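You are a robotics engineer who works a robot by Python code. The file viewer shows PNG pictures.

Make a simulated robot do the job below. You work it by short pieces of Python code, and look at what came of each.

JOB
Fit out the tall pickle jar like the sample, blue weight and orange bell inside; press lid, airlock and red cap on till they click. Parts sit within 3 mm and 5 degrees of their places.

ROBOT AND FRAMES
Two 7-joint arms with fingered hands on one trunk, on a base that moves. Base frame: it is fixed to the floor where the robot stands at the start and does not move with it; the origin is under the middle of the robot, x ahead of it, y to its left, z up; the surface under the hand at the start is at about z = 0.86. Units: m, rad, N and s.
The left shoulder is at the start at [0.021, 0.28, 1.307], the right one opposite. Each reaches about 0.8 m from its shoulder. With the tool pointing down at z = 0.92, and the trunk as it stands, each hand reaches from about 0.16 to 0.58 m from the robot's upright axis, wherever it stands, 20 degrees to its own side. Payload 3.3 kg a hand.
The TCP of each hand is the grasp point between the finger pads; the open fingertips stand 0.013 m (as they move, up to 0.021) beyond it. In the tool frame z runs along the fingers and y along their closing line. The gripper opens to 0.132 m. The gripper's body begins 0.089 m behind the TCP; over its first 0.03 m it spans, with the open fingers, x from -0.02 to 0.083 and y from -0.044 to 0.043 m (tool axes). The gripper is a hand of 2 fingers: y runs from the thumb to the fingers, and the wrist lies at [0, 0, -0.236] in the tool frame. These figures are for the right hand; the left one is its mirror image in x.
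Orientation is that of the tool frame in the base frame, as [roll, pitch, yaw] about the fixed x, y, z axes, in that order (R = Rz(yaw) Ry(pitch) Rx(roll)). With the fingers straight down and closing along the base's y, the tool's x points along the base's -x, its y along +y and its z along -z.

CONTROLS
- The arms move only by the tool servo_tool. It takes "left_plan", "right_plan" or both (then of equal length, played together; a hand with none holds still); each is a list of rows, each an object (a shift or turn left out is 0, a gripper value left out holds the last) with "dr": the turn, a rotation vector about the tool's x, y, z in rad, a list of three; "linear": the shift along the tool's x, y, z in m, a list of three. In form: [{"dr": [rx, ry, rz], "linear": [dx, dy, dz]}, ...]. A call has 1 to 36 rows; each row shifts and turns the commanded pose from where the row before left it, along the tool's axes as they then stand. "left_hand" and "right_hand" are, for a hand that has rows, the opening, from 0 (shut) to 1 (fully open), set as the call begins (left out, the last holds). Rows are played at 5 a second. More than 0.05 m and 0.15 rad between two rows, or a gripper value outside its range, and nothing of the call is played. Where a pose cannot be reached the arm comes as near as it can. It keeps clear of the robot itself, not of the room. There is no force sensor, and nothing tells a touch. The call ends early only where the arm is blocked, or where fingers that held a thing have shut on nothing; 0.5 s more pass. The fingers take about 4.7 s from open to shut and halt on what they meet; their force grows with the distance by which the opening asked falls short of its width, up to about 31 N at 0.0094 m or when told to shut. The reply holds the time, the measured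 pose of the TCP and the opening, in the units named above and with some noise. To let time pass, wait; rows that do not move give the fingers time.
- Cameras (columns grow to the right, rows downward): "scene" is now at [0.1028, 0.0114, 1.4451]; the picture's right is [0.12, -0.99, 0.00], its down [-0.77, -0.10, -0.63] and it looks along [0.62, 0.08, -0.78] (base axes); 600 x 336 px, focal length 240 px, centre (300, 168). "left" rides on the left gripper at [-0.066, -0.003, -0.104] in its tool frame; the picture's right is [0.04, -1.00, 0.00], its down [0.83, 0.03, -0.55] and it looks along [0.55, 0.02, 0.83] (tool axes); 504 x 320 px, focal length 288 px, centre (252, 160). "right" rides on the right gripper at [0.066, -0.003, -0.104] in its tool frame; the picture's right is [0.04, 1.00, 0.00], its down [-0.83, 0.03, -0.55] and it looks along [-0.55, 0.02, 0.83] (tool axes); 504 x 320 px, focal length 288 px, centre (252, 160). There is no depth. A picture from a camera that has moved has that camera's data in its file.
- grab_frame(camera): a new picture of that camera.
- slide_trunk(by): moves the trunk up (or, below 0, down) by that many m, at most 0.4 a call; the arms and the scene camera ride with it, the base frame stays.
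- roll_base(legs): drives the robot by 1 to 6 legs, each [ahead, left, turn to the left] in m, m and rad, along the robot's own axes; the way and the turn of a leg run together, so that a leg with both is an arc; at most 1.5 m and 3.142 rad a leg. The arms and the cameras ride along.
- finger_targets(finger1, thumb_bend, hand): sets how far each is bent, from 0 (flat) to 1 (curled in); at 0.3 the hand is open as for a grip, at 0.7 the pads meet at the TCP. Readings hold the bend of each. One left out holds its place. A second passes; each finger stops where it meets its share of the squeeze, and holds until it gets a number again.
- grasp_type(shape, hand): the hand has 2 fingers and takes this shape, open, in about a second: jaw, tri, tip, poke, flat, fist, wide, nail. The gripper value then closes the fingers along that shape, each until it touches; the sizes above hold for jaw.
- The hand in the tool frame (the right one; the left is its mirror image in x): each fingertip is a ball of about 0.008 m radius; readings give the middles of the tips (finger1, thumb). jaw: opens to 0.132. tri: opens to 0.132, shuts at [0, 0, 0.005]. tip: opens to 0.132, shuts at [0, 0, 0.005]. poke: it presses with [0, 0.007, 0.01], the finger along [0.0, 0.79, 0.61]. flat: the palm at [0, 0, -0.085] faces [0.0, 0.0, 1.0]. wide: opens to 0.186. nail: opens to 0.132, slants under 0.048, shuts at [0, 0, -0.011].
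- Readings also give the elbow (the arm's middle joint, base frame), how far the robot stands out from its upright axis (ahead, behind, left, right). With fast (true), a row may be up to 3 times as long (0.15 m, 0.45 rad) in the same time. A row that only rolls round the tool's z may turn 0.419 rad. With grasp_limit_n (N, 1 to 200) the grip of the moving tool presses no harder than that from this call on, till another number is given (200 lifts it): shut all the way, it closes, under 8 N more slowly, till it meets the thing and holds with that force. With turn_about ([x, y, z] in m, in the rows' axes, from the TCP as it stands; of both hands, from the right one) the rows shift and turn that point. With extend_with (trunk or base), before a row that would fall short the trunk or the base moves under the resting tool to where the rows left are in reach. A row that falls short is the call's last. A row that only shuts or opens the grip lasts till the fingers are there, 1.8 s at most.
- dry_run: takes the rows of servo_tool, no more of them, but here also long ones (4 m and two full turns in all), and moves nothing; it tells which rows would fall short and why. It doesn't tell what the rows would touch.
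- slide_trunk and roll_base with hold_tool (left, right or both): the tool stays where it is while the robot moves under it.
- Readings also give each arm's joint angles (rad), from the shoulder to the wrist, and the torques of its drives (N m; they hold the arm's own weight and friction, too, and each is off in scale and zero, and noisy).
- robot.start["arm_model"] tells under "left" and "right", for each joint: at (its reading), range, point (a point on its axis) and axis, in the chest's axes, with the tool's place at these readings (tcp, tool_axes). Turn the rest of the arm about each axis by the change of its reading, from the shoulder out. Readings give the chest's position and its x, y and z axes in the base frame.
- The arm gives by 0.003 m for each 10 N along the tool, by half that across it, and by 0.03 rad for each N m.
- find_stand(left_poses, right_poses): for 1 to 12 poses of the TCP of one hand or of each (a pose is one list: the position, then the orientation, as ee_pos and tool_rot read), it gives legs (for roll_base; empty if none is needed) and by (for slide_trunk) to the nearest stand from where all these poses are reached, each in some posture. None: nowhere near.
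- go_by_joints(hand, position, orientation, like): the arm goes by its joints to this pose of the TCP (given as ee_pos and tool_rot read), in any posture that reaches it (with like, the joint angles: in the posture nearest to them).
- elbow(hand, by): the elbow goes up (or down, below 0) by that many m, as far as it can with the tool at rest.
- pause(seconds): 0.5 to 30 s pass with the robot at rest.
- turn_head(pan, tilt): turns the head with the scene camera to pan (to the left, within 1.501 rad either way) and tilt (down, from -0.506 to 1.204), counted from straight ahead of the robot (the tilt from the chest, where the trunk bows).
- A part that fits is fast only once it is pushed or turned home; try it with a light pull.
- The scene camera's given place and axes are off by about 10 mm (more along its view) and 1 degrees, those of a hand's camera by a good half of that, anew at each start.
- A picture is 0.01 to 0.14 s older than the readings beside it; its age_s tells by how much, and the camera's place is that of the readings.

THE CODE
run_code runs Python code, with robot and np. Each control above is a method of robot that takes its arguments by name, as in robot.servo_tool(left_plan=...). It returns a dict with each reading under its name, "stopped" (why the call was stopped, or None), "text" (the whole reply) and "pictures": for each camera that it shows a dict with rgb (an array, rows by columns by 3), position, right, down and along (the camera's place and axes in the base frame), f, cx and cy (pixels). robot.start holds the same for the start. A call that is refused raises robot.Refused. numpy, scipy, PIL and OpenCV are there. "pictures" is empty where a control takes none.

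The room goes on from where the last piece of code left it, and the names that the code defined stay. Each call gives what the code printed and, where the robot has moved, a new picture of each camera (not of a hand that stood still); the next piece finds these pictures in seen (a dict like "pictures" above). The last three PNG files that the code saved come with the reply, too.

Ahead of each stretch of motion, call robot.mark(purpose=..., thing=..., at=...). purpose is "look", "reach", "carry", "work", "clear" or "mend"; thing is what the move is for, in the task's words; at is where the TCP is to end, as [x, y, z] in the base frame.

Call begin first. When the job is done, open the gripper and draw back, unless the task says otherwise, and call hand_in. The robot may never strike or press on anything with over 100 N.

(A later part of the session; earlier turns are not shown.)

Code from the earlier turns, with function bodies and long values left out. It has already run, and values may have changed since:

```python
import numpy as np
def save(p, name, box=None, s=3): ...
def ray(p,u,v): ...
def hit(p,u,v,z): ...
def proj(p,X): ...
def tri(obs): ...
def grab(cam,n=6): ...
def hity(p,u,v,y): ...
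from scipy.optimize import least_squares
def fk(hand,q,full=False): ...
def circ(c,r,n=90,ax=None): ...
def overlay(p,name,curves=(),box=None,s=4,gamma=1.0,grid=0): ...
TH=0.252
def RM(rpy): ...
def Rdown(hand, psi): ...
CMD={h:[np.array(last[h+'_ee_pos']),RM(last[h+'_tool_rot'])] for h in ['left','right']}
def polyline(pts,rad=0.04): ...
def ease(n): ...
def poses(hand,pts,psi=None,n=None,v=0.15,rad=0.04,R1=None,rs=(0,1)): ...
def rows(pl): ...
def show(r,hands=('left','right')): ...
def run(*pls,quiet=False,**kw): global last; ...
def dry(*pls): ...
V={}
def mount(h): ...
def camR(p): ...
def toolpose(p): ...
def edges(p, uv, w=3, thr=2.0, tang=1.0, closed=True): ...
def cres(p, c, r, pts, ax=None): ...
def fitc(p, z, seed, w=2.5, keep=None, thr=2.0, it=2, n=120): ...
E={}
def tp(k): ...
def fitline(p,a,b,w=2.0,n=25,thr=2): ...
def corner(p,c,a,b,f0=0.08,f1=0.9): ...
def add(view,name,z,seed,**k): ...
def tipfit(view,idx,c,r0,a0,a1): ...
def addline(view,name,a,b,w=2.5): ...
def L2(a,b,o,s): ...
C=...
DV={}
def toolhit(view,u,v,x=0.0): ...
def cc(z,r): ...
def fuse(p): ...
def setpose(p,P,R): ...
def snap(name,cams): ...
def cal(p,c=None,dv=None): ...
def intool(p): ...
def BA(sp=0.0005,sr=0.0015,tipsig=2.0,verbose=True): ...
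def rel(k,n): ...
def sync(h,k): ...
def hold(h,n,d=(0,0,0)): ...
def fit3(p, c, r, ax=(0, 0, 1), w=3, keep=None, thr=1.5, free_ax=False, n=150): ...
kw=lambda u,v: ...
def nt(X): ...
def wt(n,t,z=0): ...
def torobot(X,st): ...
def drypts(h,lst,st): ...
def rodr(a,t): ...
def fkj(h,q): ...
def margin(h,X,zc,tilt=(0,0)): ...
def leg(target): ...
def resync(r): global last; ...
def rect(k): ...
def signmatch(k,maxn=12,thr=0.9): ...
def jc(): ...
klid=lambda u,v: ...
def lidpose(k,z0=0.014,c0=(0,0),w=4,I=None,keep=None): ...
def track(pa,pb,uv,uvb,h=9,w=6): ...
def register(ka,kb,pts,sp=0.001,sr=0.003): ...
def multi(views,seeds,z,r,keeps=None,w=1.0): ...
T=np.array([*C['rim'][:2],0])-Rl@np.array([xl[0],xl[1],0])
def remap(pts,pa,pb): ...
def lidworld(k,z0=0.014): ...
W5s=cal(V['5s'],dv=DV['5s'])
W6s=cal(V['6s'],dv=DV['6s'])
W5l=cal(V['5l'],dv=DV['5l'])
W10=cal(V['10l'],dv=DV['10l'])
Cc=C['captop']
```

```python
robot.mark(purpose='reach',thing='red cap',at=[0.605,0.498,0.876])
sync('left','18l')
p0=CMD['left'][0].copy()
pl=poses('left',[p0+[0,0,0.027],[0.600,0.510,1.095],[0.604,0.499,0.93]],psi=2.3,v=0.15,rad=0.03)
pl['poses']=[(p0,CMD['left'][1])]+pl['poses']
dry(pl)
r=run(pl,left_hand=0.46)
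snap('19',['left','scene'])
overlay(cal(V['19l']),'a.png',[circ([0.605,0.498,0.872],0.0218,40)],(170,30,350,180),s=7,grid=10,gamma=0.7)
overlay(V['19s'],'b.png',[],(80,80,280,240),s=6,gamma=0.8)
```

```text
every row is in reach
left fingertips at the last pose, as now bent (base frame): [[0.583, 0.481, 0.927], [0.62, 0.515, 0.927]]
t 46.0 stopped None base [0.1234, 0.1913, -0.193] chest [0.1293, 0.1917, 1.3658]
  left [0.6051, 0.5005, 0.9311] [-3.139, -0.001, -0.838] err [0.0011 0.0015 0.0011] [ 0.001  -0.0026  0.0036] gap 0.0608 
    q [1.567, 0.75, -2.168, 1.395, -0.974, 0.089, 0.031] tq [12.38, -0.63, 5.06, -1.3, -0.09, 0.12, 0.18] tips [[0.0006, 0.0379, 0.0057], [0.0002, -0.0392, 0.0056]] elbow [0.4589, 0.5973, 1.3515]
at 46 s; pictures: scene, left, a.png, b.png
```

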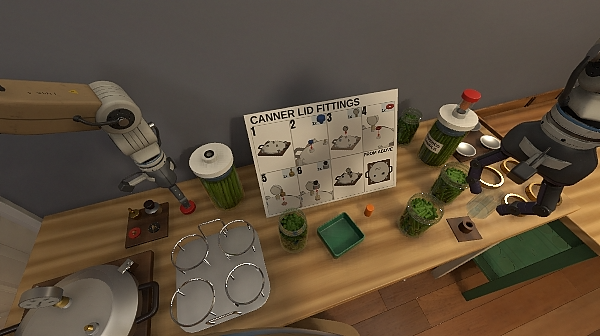

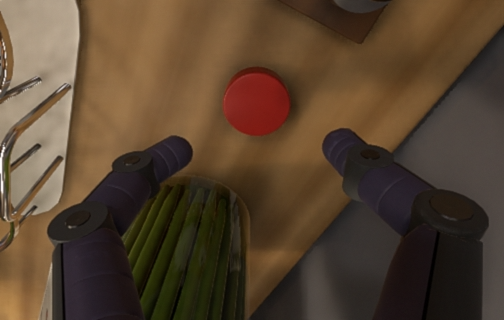

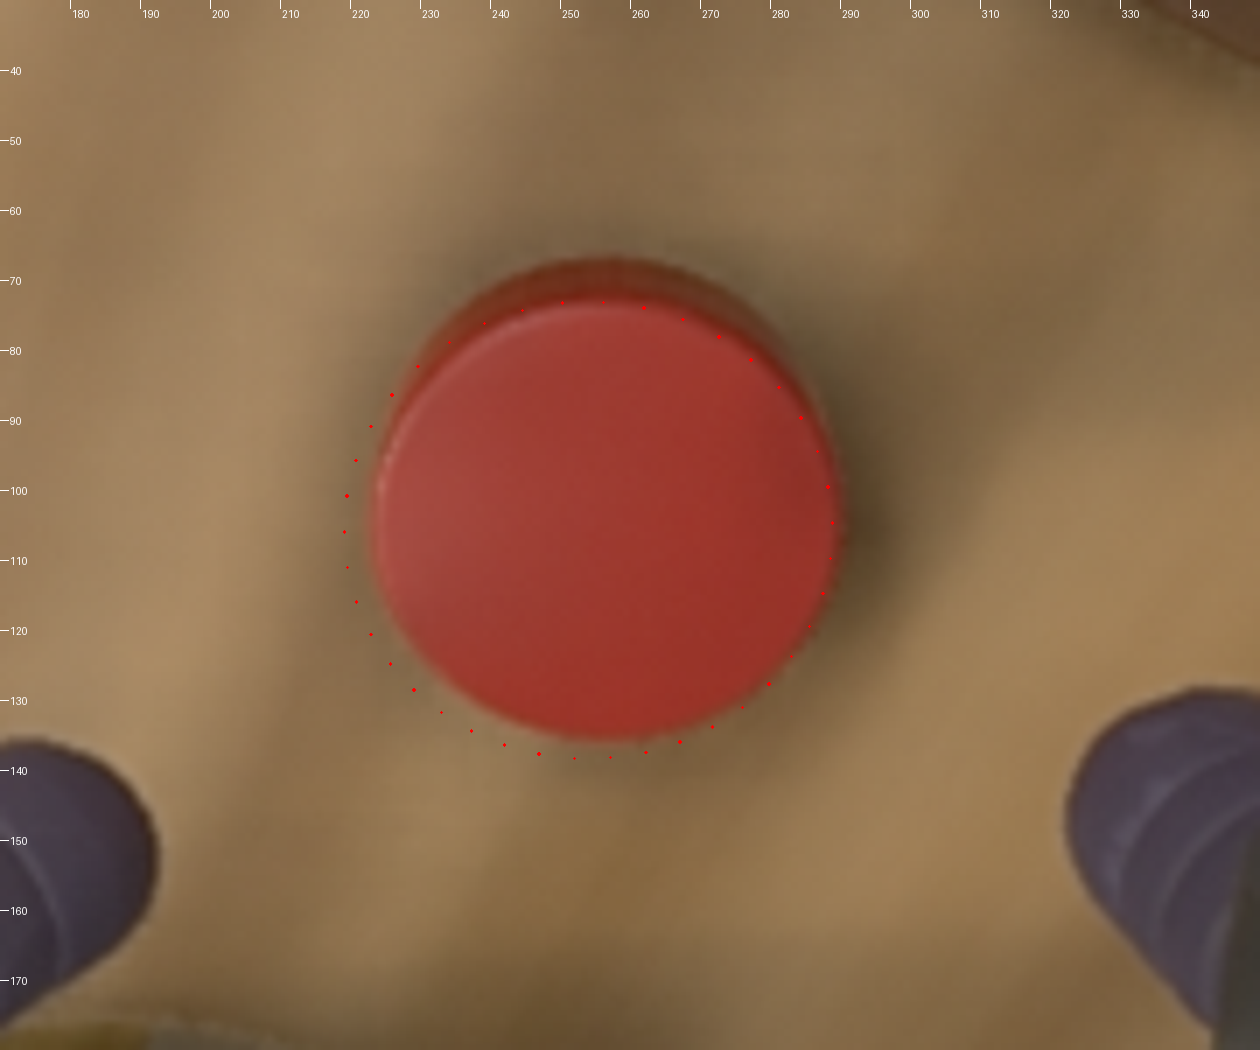

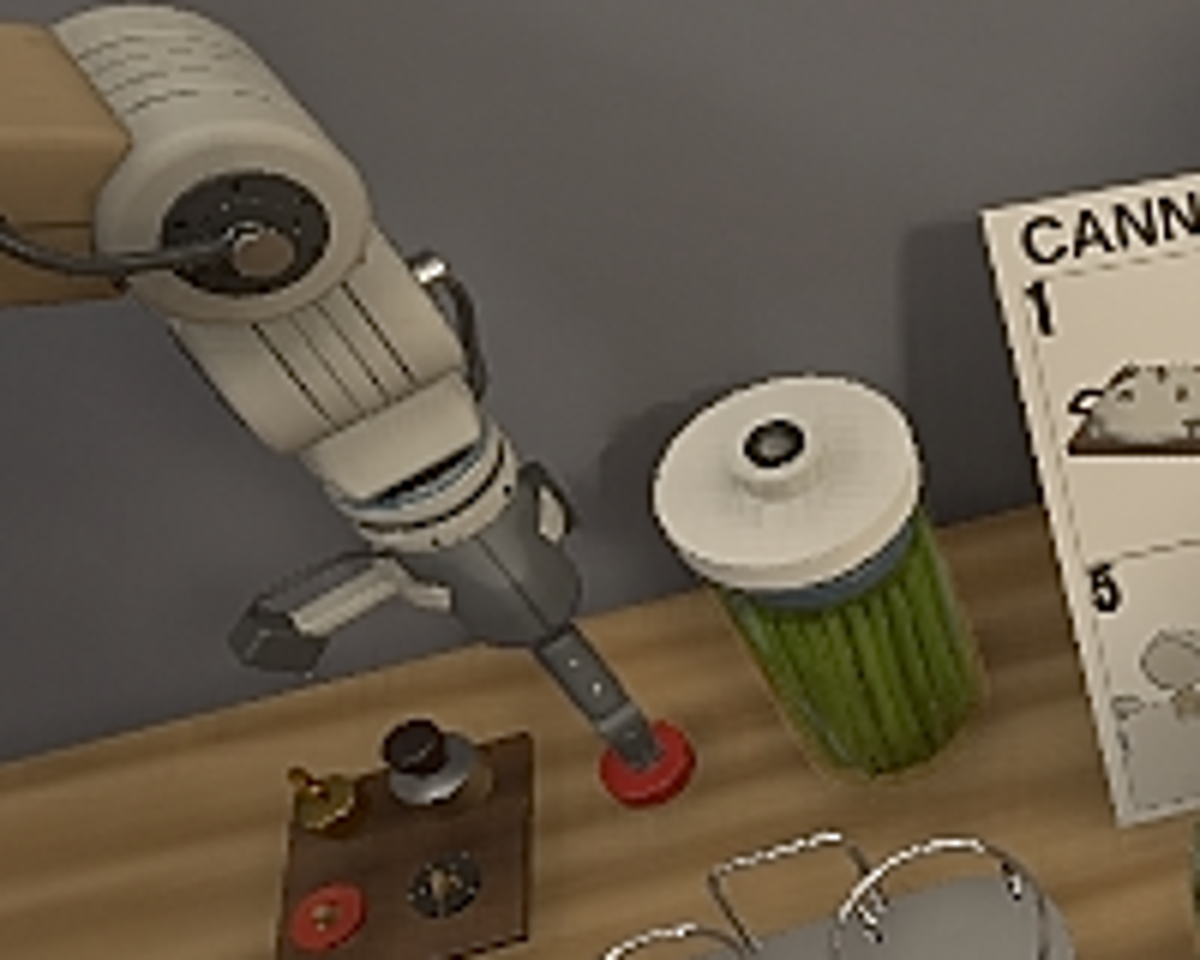

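```python
p=cal(V['19l'])
x=add('19l','captop',0.872,[(223,104),(290,104),(256.5,136),(256.5,72.5)],w=1.2,keep=lambda u,v:v>98)
xb,eb,sd=fitc(p,0.861,[(256,66.5),(235,74),(278,74),(228,82)],w=1.2,keep=lambda u,v:v<82)
s=least_squares(lambda z:cres(p,[x[0],x[1],z[0]],x[2],eb),[0.861]);print('cap bottom z',s.x,s.fun.std())
xj,ej,sd=fitc(p,0.861,[(190,176.5),(225,182),(247,205),(168,178.5)],w=2,thr=0.6,keep=lambda u,v:(v<205)&(u>172))
s=least_squares(lambda z:cres(p,[*C['rim'][:2],z[0]],0.048,ej),[0.861],loss='soft_l1');print('jar base z',s.x,s.fun.std(),xj)
overlay(p,'a.png',[ej,circ([*C['rim'][:2],0.861],0.048,40)],(120,150,280,260),s=8,grid=10,gamma=0.7)
C['captop']=np.array([x[0],x[1],0.872,x[2]])
sync('left','19l')
T=np.array([x[0],x[1],0])
r=run(poses('left',[T+[0,0,0.90],T+[0,0,0.8785]],psi=2.3,n=6),left_hand=0.42)
snap('20',['left','scene'])
overlay(cal(V['20l']),'b.png',[circ(C['captop'][:3],x[2],40)],(170,70,350,210),s=7,grid=10,gamma=0.7)
```

```text
19l captop [0.6055 0.4996 0.0208] 71 0.22
cap bottom z [0.8579] 0.24514150087410663
jar base z [0.8562] 2.1988289809696115 [0.632  0.3933 0.038 ]
t 47.6 stopped None base [0.1234, 0.1913, -0.193] chest [0.1293, 0.1916, 1.3658]
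  left [0.6042, 0.4983, 0.8803] [3.141, 0.004, -0.846] err [-0.0013 -0.0013  0.0018] [ 0.0026  0.0031 -0.0044] gap 0.0549 
    q [1.421, 0.674, -2.175, 1.227, -0.867, 0.103, -0.023] tq [12.25, 0.3, 4.39, -1.37, 0.07, -0.04, 0.17] tips [[-0.0002, 0.0358, 0.0052], [0.0009, -0.0368, 0.0055]] elbow [0.4592, 0.575, 1.3143]
at 48 s; pictures: scene, left, a.png, b.png
```

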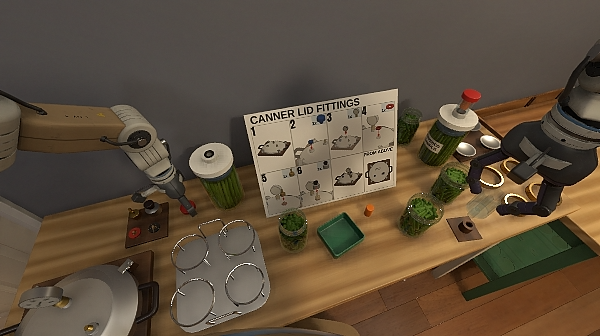

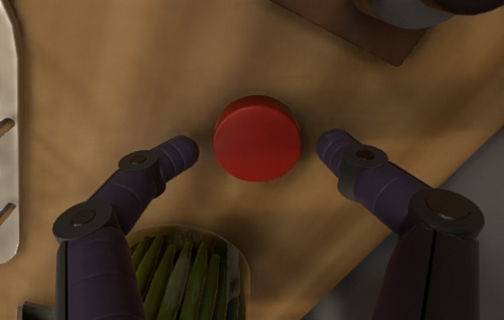

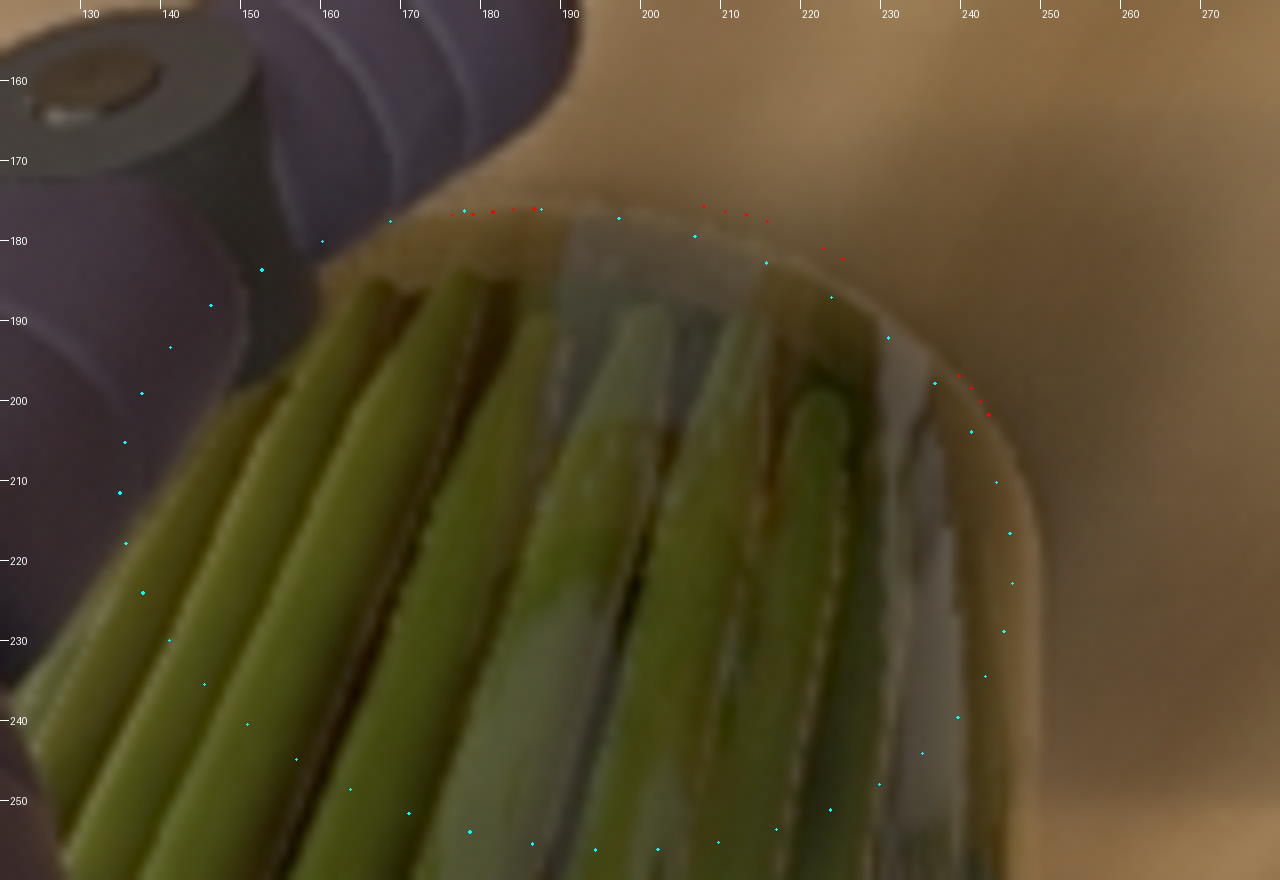

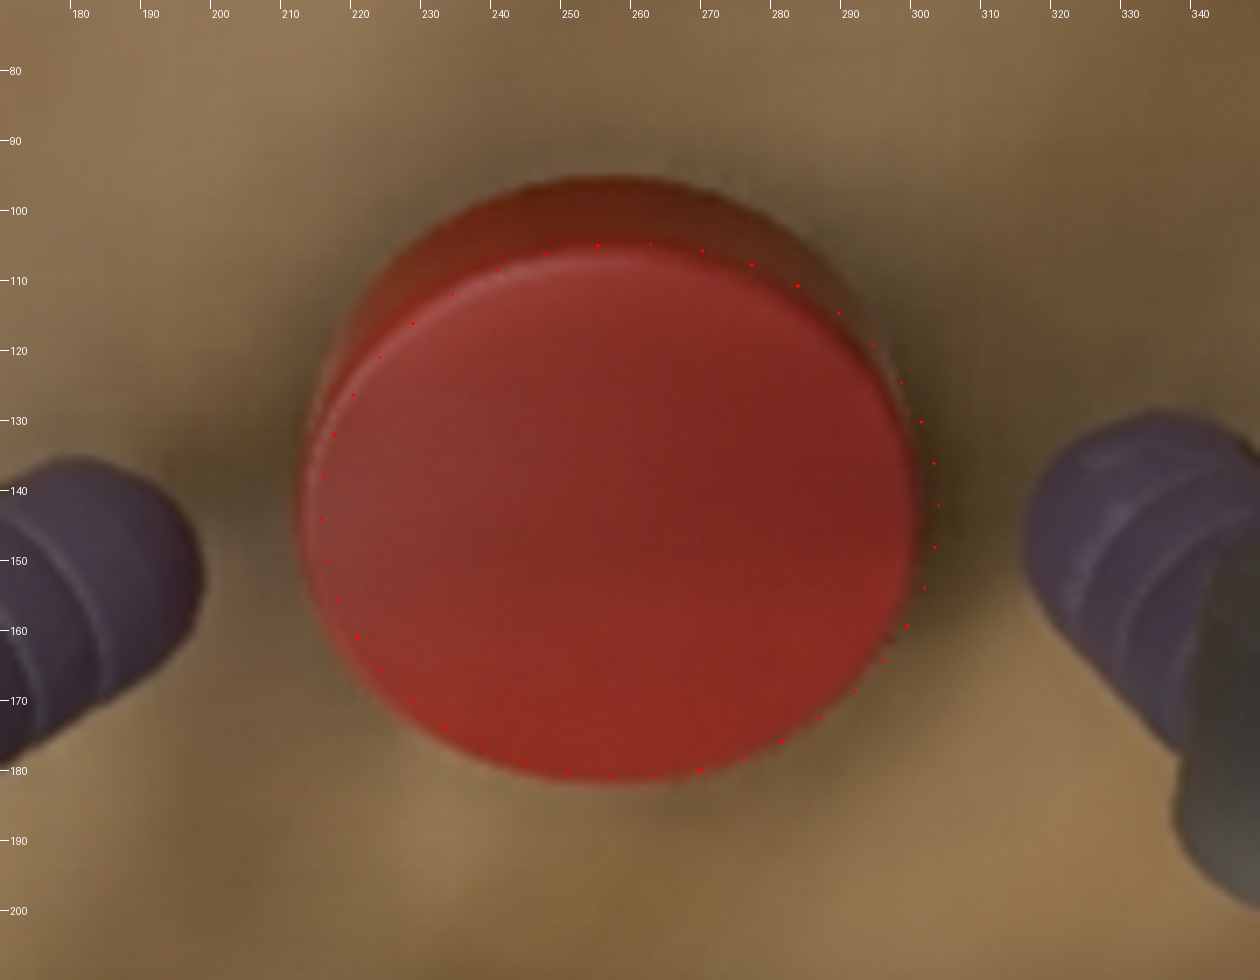

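```python
add('20l','captop',0.872,[(212.3,143),(301.3,143),(256.5,182),(256.5,105)],w=1.2,keep=lambda u,v:v>137)
for k in ['5s','10s','6l']: E.pop((k,'captop'))
BA(verbose=False);print(C['captop'],rel('20l','captop'),DV['19l'],DV['20l'])
sync('left','20l');T=np.array([*C['captop'][:2],0])
r=run(poses('left',[T+[0,0,CMD['left'][0][2]-0.0062]],psi=2.3,n=2))
snap('21',['left'])
def cappose(k,z0=0.003,c0=(0,0),w=5):
    I=intool(V[k]);R_=C['captop'][3]
    xa,ea,sa=fit3(I,[*c0,z0],R_,keep=lambda u,v:(v>172)|(v<124),w=w,n=160)
    print(k,'cap in tool',xa,round(sa,2));return xa,ea
cappose('20l',0.008,w=3);x,e=cappose('21l',0.003,w=4)
r=run(hold('left',3),left_hand=0.0,grasp_limit_n=10)
snap('22',['left','scene'])
x,e=cappose('22l',x[2],w=4)
overlay(V['22l'],'a.png',[e],(170,70,350,210),s=7,grid=10,gamma=0.7)
```

```text
20l captop [0.6049 0.4981 0.0208] 71 0.29
[0.6049 0.4991 0.8729 0.0206] [-0.0001 -0.0002  0.007 ] [-0.0004 -0.0006 -0.     -0.0004  0.0002 -0.    ] [ 0.0004  0.0006  0.     -0.     -0.     -0.    ]
t 48.2 stopped None base [0.1234, 0.1913, -0.193] chest [0.1292, 0.1914, 1.3658]
  left [0.6042, 0.4995, 0.8746] [3.139, 0.002, -0.846] err [-0.0007  0.0004  0.0009] [-0.0002  0.0033 -0.0044] gap 0.055 
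    q [1.403, 0.667, -2.176, 1.204, -0.857, 0.106, -0.03] tq [10.83, 0.87, 3.74, -1.45, 0.03, 0.07, 0.14] tips [[-0.0002, 0.0358, 0.0052], [0.0009, -0.0368, 0.0055]] elbow [0.4632, 0.5738, 1.308]
20l cap in tool [-0.0005 -0.0003  0.0065  0.     -0.    ] 0.29
21l cap in tool [-0.0004 -0.0002  0.001  -0.     -0.    ] 0.22
t 49.7 stopped None base [0.1234, 0.1913, -0.193] chest [0.1292, 0.1914, 1.3658]
  left [0.6043, 0.4995, 0.8743] [3.141, 0.002, -0.846] err [-0.0006  0.0004  0.0006] [ 0.0011  0.0018 -0.0044] gap 0.0402 
    q [1.403, 0.665, -2.176, 1.206, -0.855, 0.103, -0.028] tq [11.16, 0.74, 3.65, -1.34, -0.07, 0.16, 0.18] tips [[-0.0001, 0.0286, 0.0036], [-0.0006, -0.0259, 0.0044]] elbow [0.4632, 0.5738, 1.308]
22l cap in tool [-0.0005  0.001   0.0005 -0.      0.    ] 0.23
at 50 s; pictures: scene, left, a.png
```

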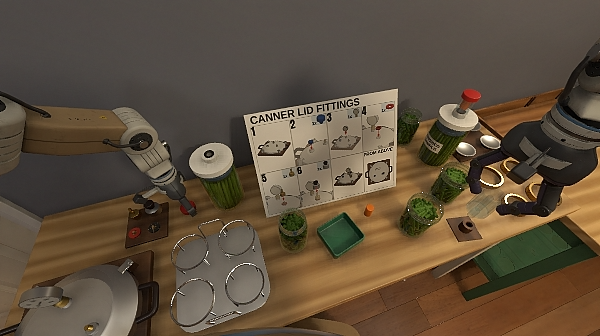

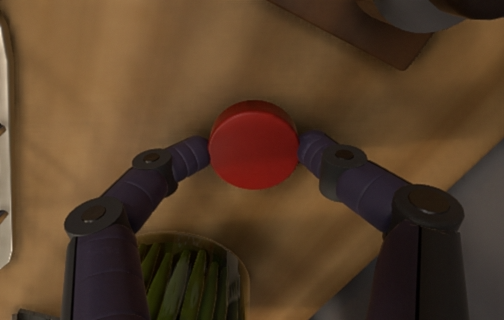

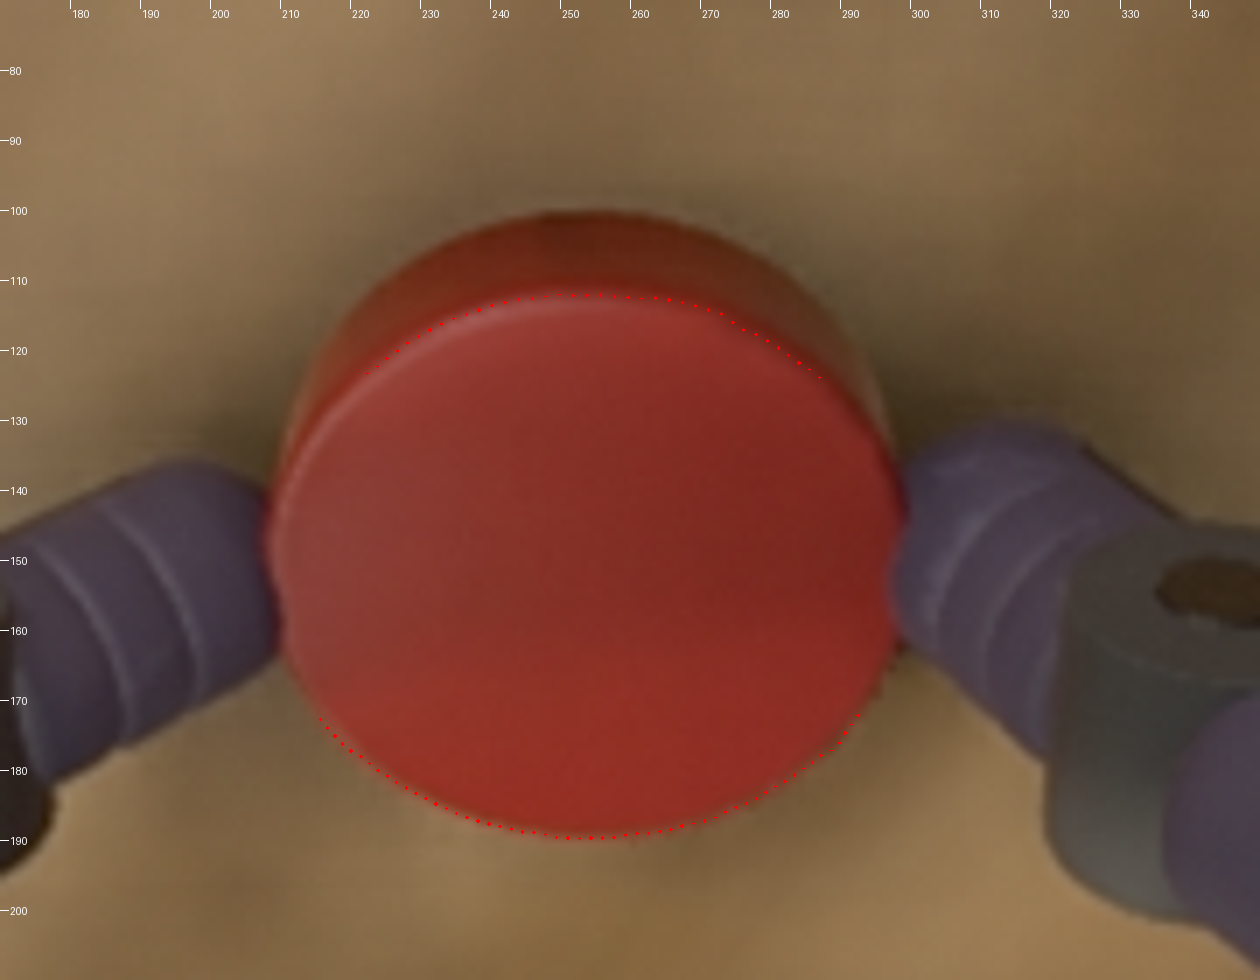

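```python
robot.mark(purpose='carry',thing='red cap, lifted clear to wait for its turn',at=[0.545,0.425,1.14])
sync('left','22l');p0=CMD['left'][0].copy()
pl=poses('left',[p0+[0,0,0.04],[0.585,0.50,1.06],[0.545,0.425,1.14]],psi=2.3,v=0.18,rad=0.05)
dry(pl);r=run(pl)
snap('23',['left']);x,e=cappose('23l',0.0005,(-0.0005,0.001),w=4)
if not r['stopped'] and r['left_finger_gap']>0.035:
    robot.mark(purpose='carry',thing='airlock to the lid of the tall pickle jar',at=[0.632,0.379,1.105])
    Cs=np.r_[wt(0.172,0.22)[:2],TH+0.43]
    r=robot.roll_base(legs=[leg(Cs)]);resync(r);print(Cs)
    snap('24',['left','right','scene']);x,e=cappose('24l',0.0005,(-0.0005,0.001),w=4)
    LID=np.array([0.6323,0.379,1.0507])
    def lc(): return [circ(LID,0.0522,50),circ(LID+[0,0,0.0156],0.0119,24)]
    overlay(cal(V['24r']),'a.png',lc(),s=3,grid=20,gamma=0.7)
    overlay(cal(V['24s']),'b.png',lc(),(330,60,520,240),s=6,grid=20,gamma=0.7)
```

```text
every row is in reach
left fingertips at the last pose, as now bent (base frame): [[0.523, 0.407, 1.135], [0.563, 0.443, 1.135]]
t 52.4 stopped None base [0.1234, 0.1913, -0.193] chest [0.1289, 0.1912, 1.3657]
  left [0.5439, 0.4254, 1.1391] [-3.139, -0.003, -0.837] err [-0.0011  0.0004 -0.0009] [-0.0005 -0.0039  0.0046] gap 0.0396 
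    q [2.185, 0.735, -2.131, 1.969, -1.279, 0.353, 0.518] tq [9.89, -3.09, 6.14, -1.72, 0.08, -0.01, 0.13] tips [[0.0001, 0.0279, 0.0051], [-0.0006, -0.0259, 0.0044]] elbow [0.4276, 0.5963, 1.4865]
23l cap in tool [-0.0006  0.0017  0.0007 -0.      0.    ] 0.31
t 55.2 stopped None base [0.1151, 0.2563, 0.686] chest [0.118, 0.2577, 1.3645]
  left [0.2002, 0.7276, 1.1395] [3.141, -0.006, 0.044] err [0. 0. 0.] [0. 0. 0.] gap 0.0396 
    q [2.183, 0.737, -2.129, 1.965, -1.279, 0.353, 0.517] tq [10.37, -3.49, 5.65, -2.13, -0.07, 0.06, 0.17] tips [[0.0001, 0.0279, 0.0051], [-0.0006, -0.0259, 0.0044]] elbow [-0.007, 0.7499, 1.4844]
  right [0.5543, 0.2591, 1.159] [-3.141, 0.006, 2.929] err [0. 0. 0.] [0. 0. 0.] gap 0.0318 
    q [2.075, 0.714, -1.834, 2.061, -1.463, 0.36, 2.213] tq [14.09, -0.77, 4.27, -2.79, 0.18, 0.0, -0.17] tips [[0.0001, 0.0221, 0.0055], [0.0001, -0.0233, 0.0043]] elbow [0.5791, 0.0513, 1.476]
[0.1117 0.2559 0.682 ]
24l cap in tool [-0.0005  0.0014  0.0009  0.     -0.    ] 0.19
at 55 s; pictures: scene, right, left, a.png, b.png
```

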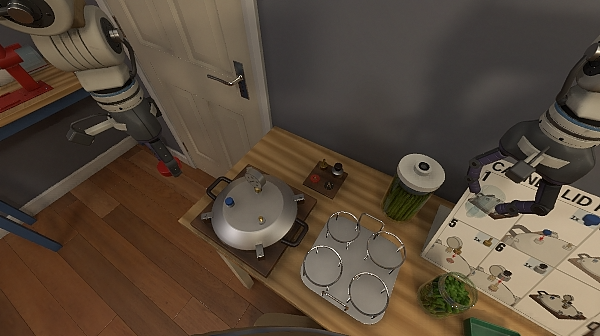

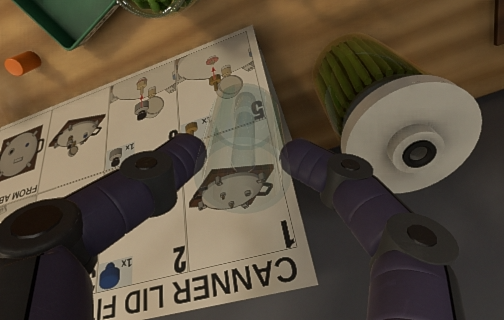

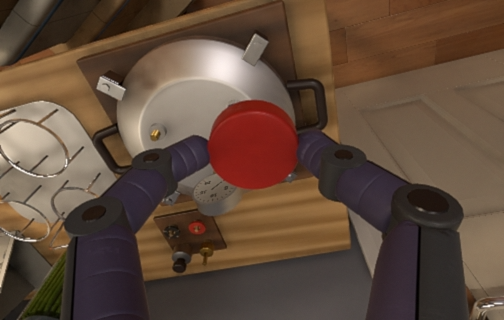

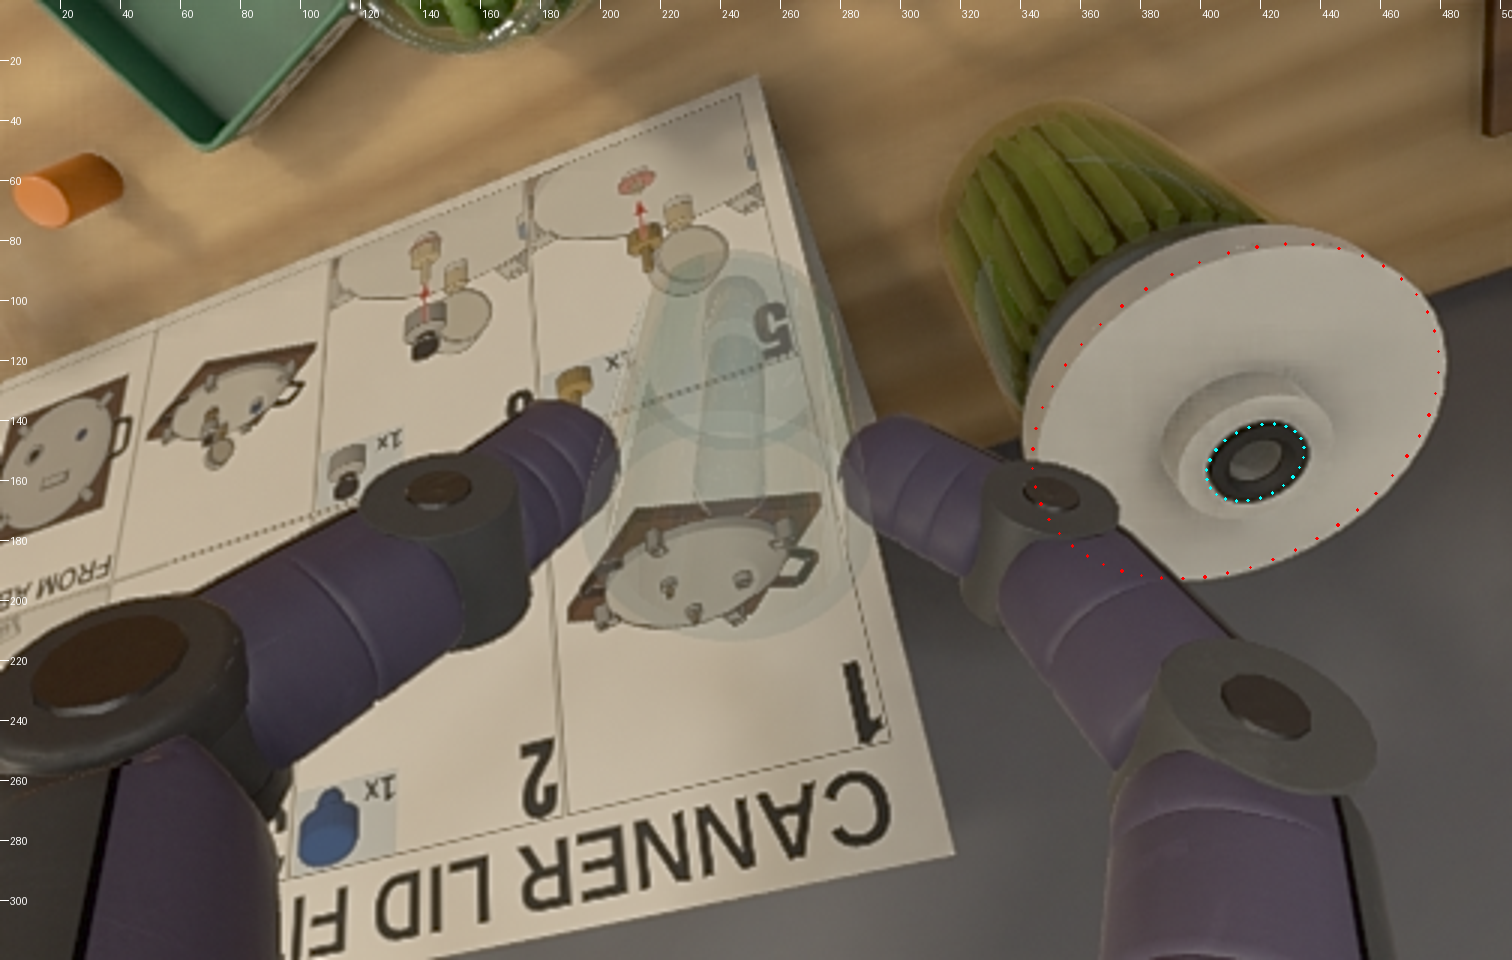

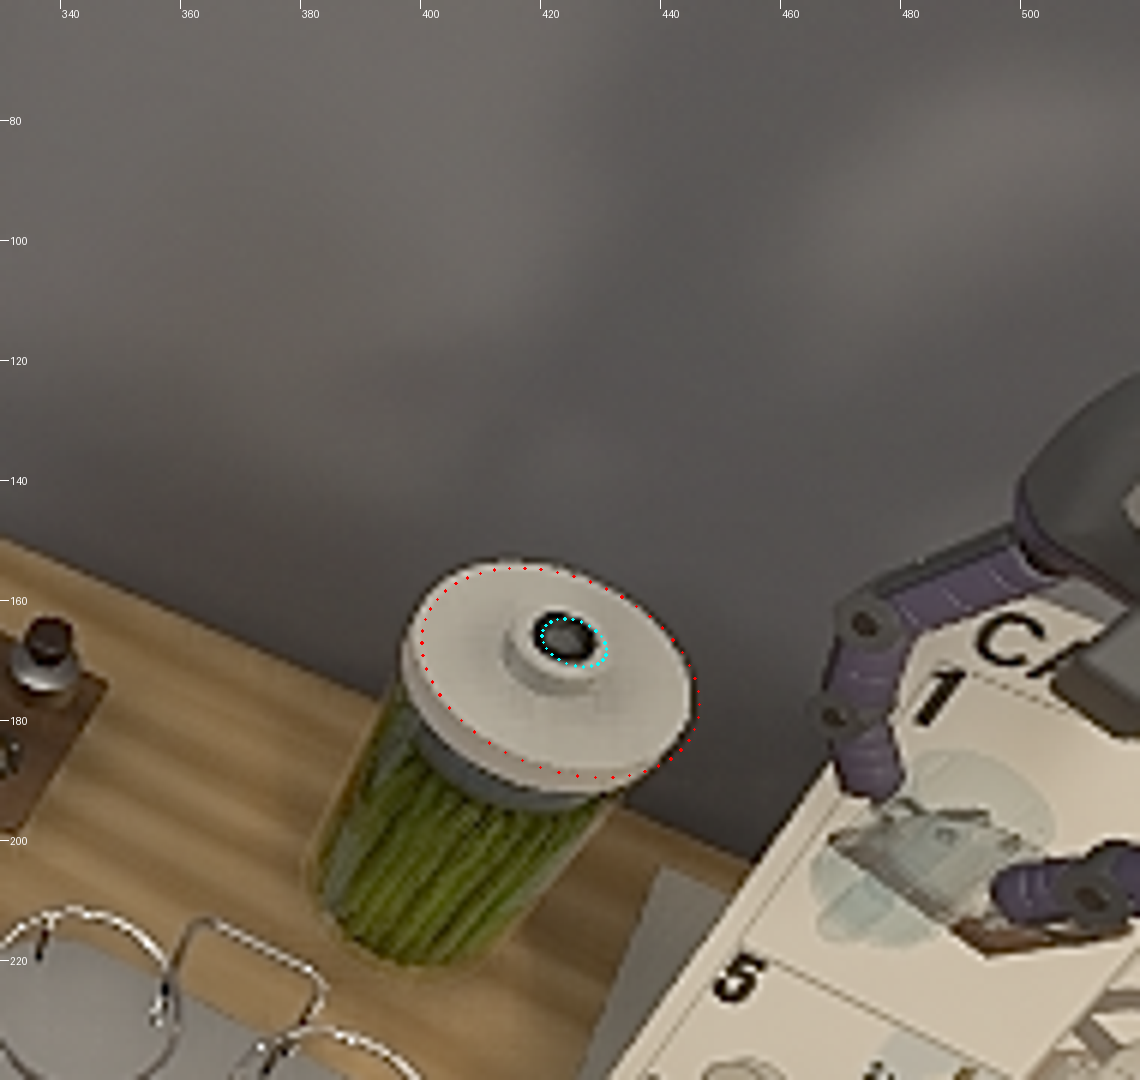

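```python
I=intool(V['24r'])
def air(top,ax,Ls=0.068):
    top=np.array(top);ax=np.array([ax[0],ax[1],1.0])
    return [circ(top,0.0178,40,ax),circ(top+0.049*ax,0.018,40,ax),circ(top+Ls*ax,0.006,20,ax),circ(top+0.009*ax,0.005,20,ax)]
A=air([0.0001,0,-0.0101],[0.003,-0.003])
def stretch(p,box):
    q=dict(p);a=np.asarray(p['rgb'],float);c=a[box[1]:box[3],box[0]:box[2]].reshape(-1,3);lo,hi=np.percentile(c,3,axis=0),np.percentile(c,99,axis=0);q['rgb']=np.clip((a-lo)/(hi-lo)*255,0,255);return q
overlay(stretch(I,(205,80,285,160)),'a.png',A,(180,70,305,225),8,grid=10)
P,R=toolpose(V['24r'])
overlay(stretch(cal(V['24s']),(462,195,490,222)),'b.png',[P+a@R.T for a in A],(450,175,520,230),16,grid=10)
overlay(stretch(intool(V['18r']),(205,80,285,200)),'c.png',A,(180,70,305,225),8,grid=10)
```

```text
at 55 s; pictures: a.png, b.png, c.png
```

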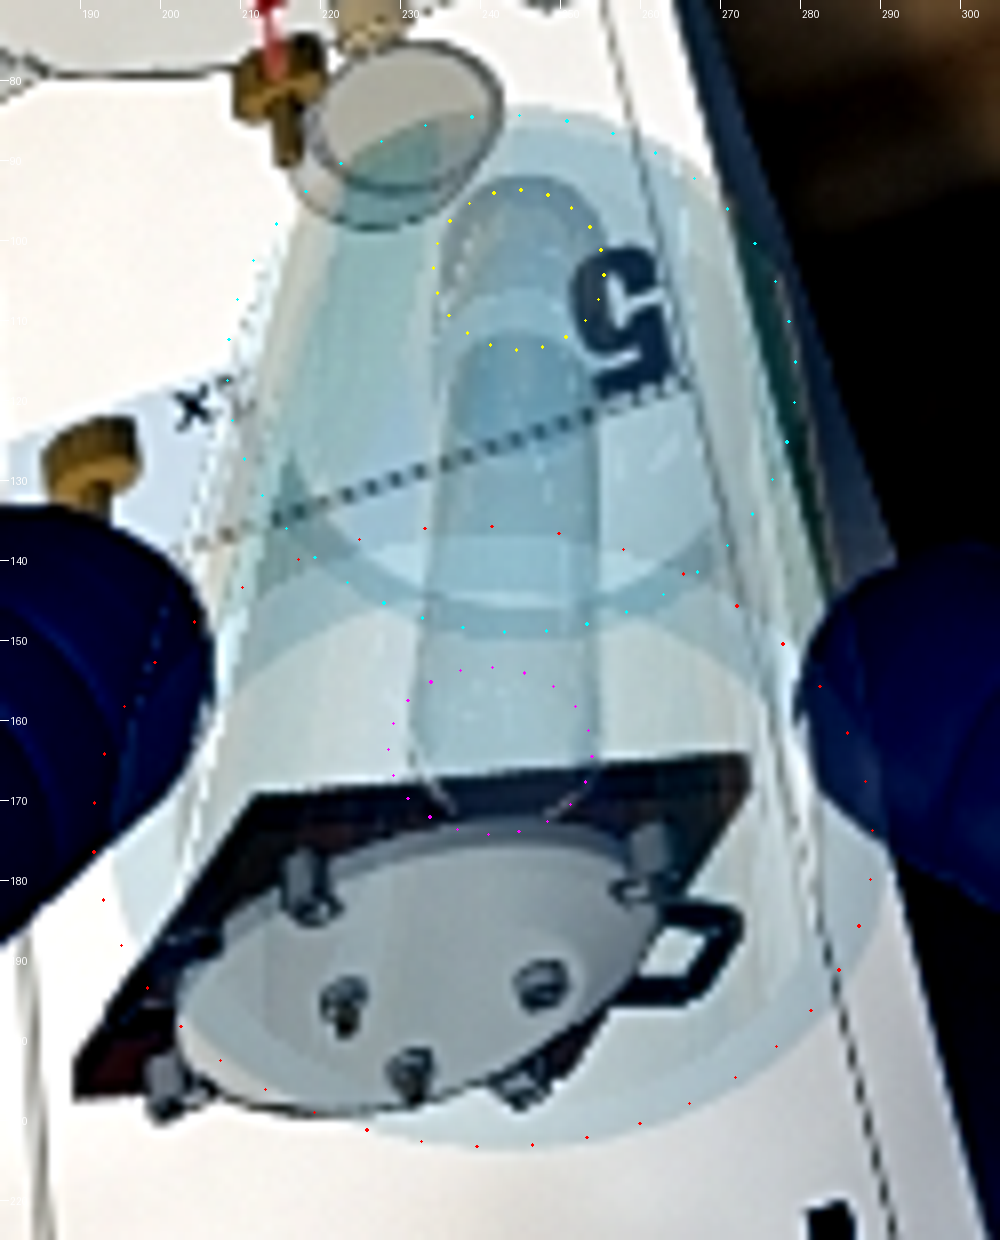

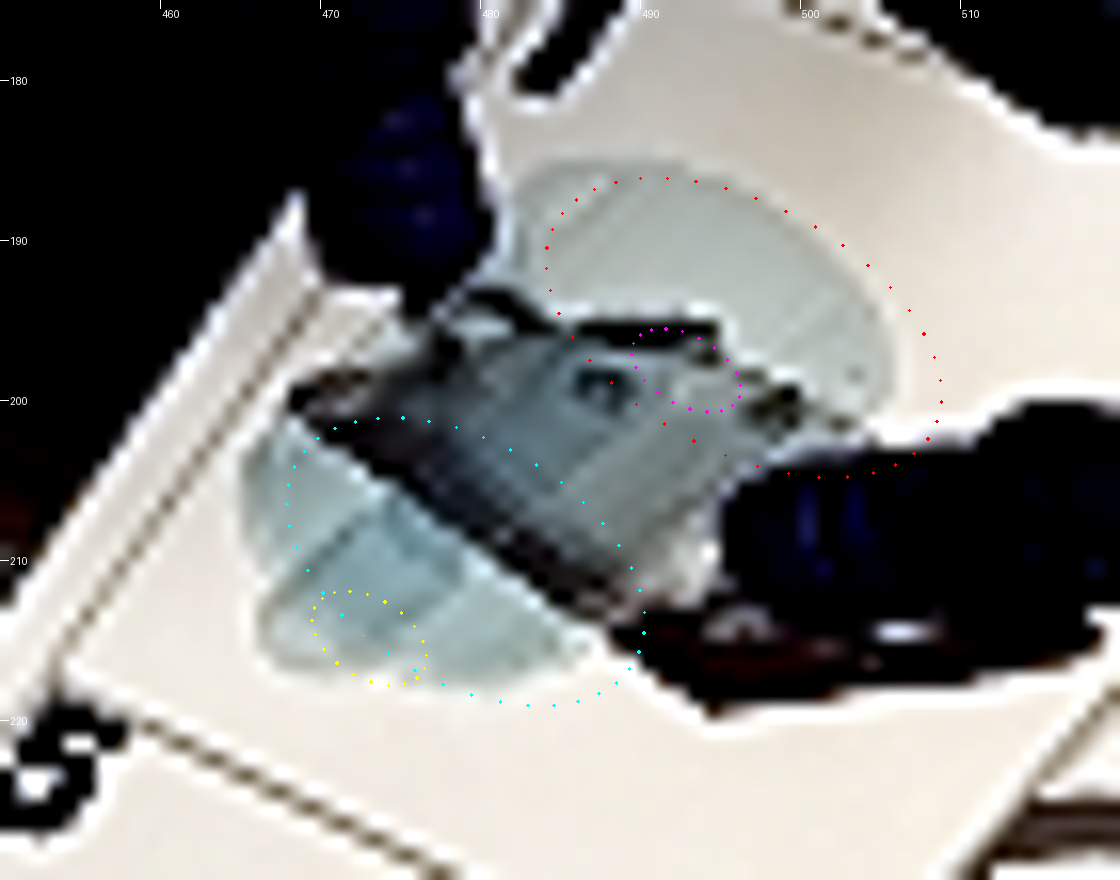

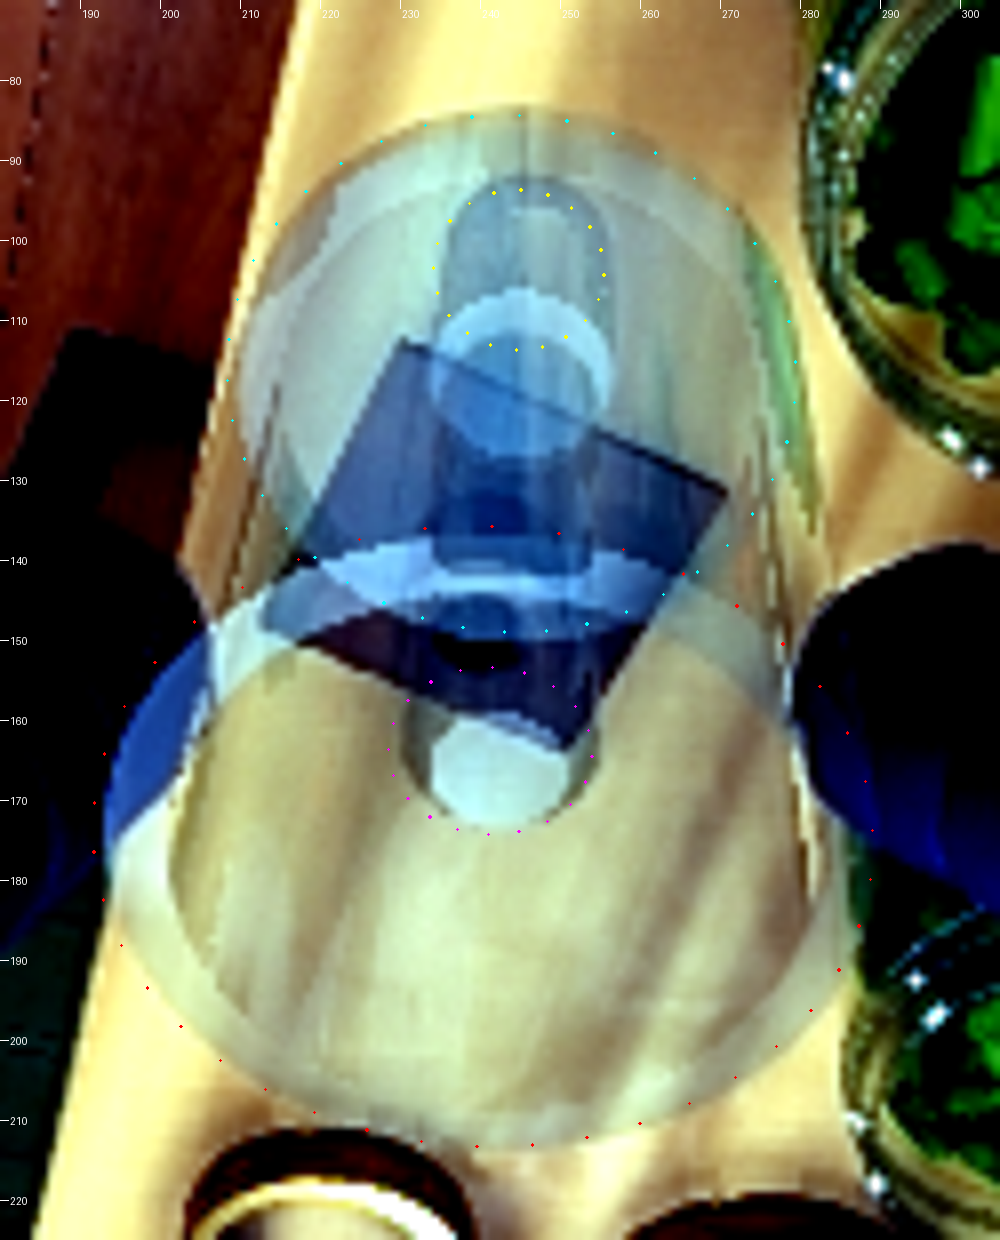

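```python
def lidfit(k,c0,keep,keepg=None,w=4):
    p=cal(V[k])
    xa,ea,sa=fit3(p,c0,0.0522,keep=keep,w=w,n=200)
    g=xa[:3]+[0,0,0.0156];vg=proj(p,g)[1]
    xb,eb,sb=fit3(p,g,0.0119,keep=keepg or (lambda u,v:v>vg-3),w=2)
    P,R=toolpose(V[k]);print(k,'lid world',xa[:3],round(sa,2),'grommet',xb[:3],round(sb,2),'| in tool: grommet from lid',R.T@(g-P));return xa[:3],ea,eb
c,ea,eb=lidfit('24r',LID,lambda u,v:(v<148)|(u>400))
sync('right','24r')
Rr=Rdown('right',2.93);T=np.array([c[0],c[1],0])-Rr@np.array([0.0002,0.0003,0])
pl=poses('right',[T+[0,0,1.158],T+[0,0,1.1345]],psi=2.93,n=9,rad=0.03)
dry(pl);r=run(pl)
snap('25',['right','scene'])
c,ea,eb=lidfit('25r',c,lambda u,v:(v<128))
overlay(intool(V['25r']),'a.png',[ea,eb]+air([0.0001,0.0004,-0.0101],[0.003,-0.002],0.070)[2:3],(140,0,350,225),5,grid=10,gamma=0.8)
overlay(V['25s'],'b.png',[],(380,110,480,210),10,grid=10,gamma=0.8)
```

```text
24r lid world [0.6325 0.38   1.0518] 0.14 grommet [0.6253 0.3748 1.0757] 0.32 | in tool: grommet from lid [-0.0503  0.1351  0.0921]
every row is in reach
right fingertips at the last pose, as now bent (base frame): [[0.637, 0.403, 1.13], [0.627, 0.358, 1.131]]
t 57.3 stopped None base [0.1151, 0.2562, 0.686] chest [0.1172, 0.259, 1.3654]
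  right [0.632, 0.3808, 1.1334] [-3.141, 0.006, 2.929] err [-0.0007  0.0011 -0.0011] [-0.0018 -0.0057 -0.001 ] gap 0.0318 
    q [2.004, 0.239, -2.175, 1.222, -1.248, 0.552, 1.841] tq [18.83, 1.66, 3.4, -4.11, 0.2, -0.06, -0.15] tips [[0.0001, 0.0221, 0.0055], [0.0001, -0.0233, 0.0043]] elbow [0.5433, 0.1863, 1.4721]
25r lid world [0.6324 0.3798 1.0511] 0.2 grommet [0.6316 0.38   1.0688] 0.07 | in tool: grommet from lid [-0.0001 -0.0006  0.0672]
at 57 s; pictures: scene, right, a.png, b.png
```

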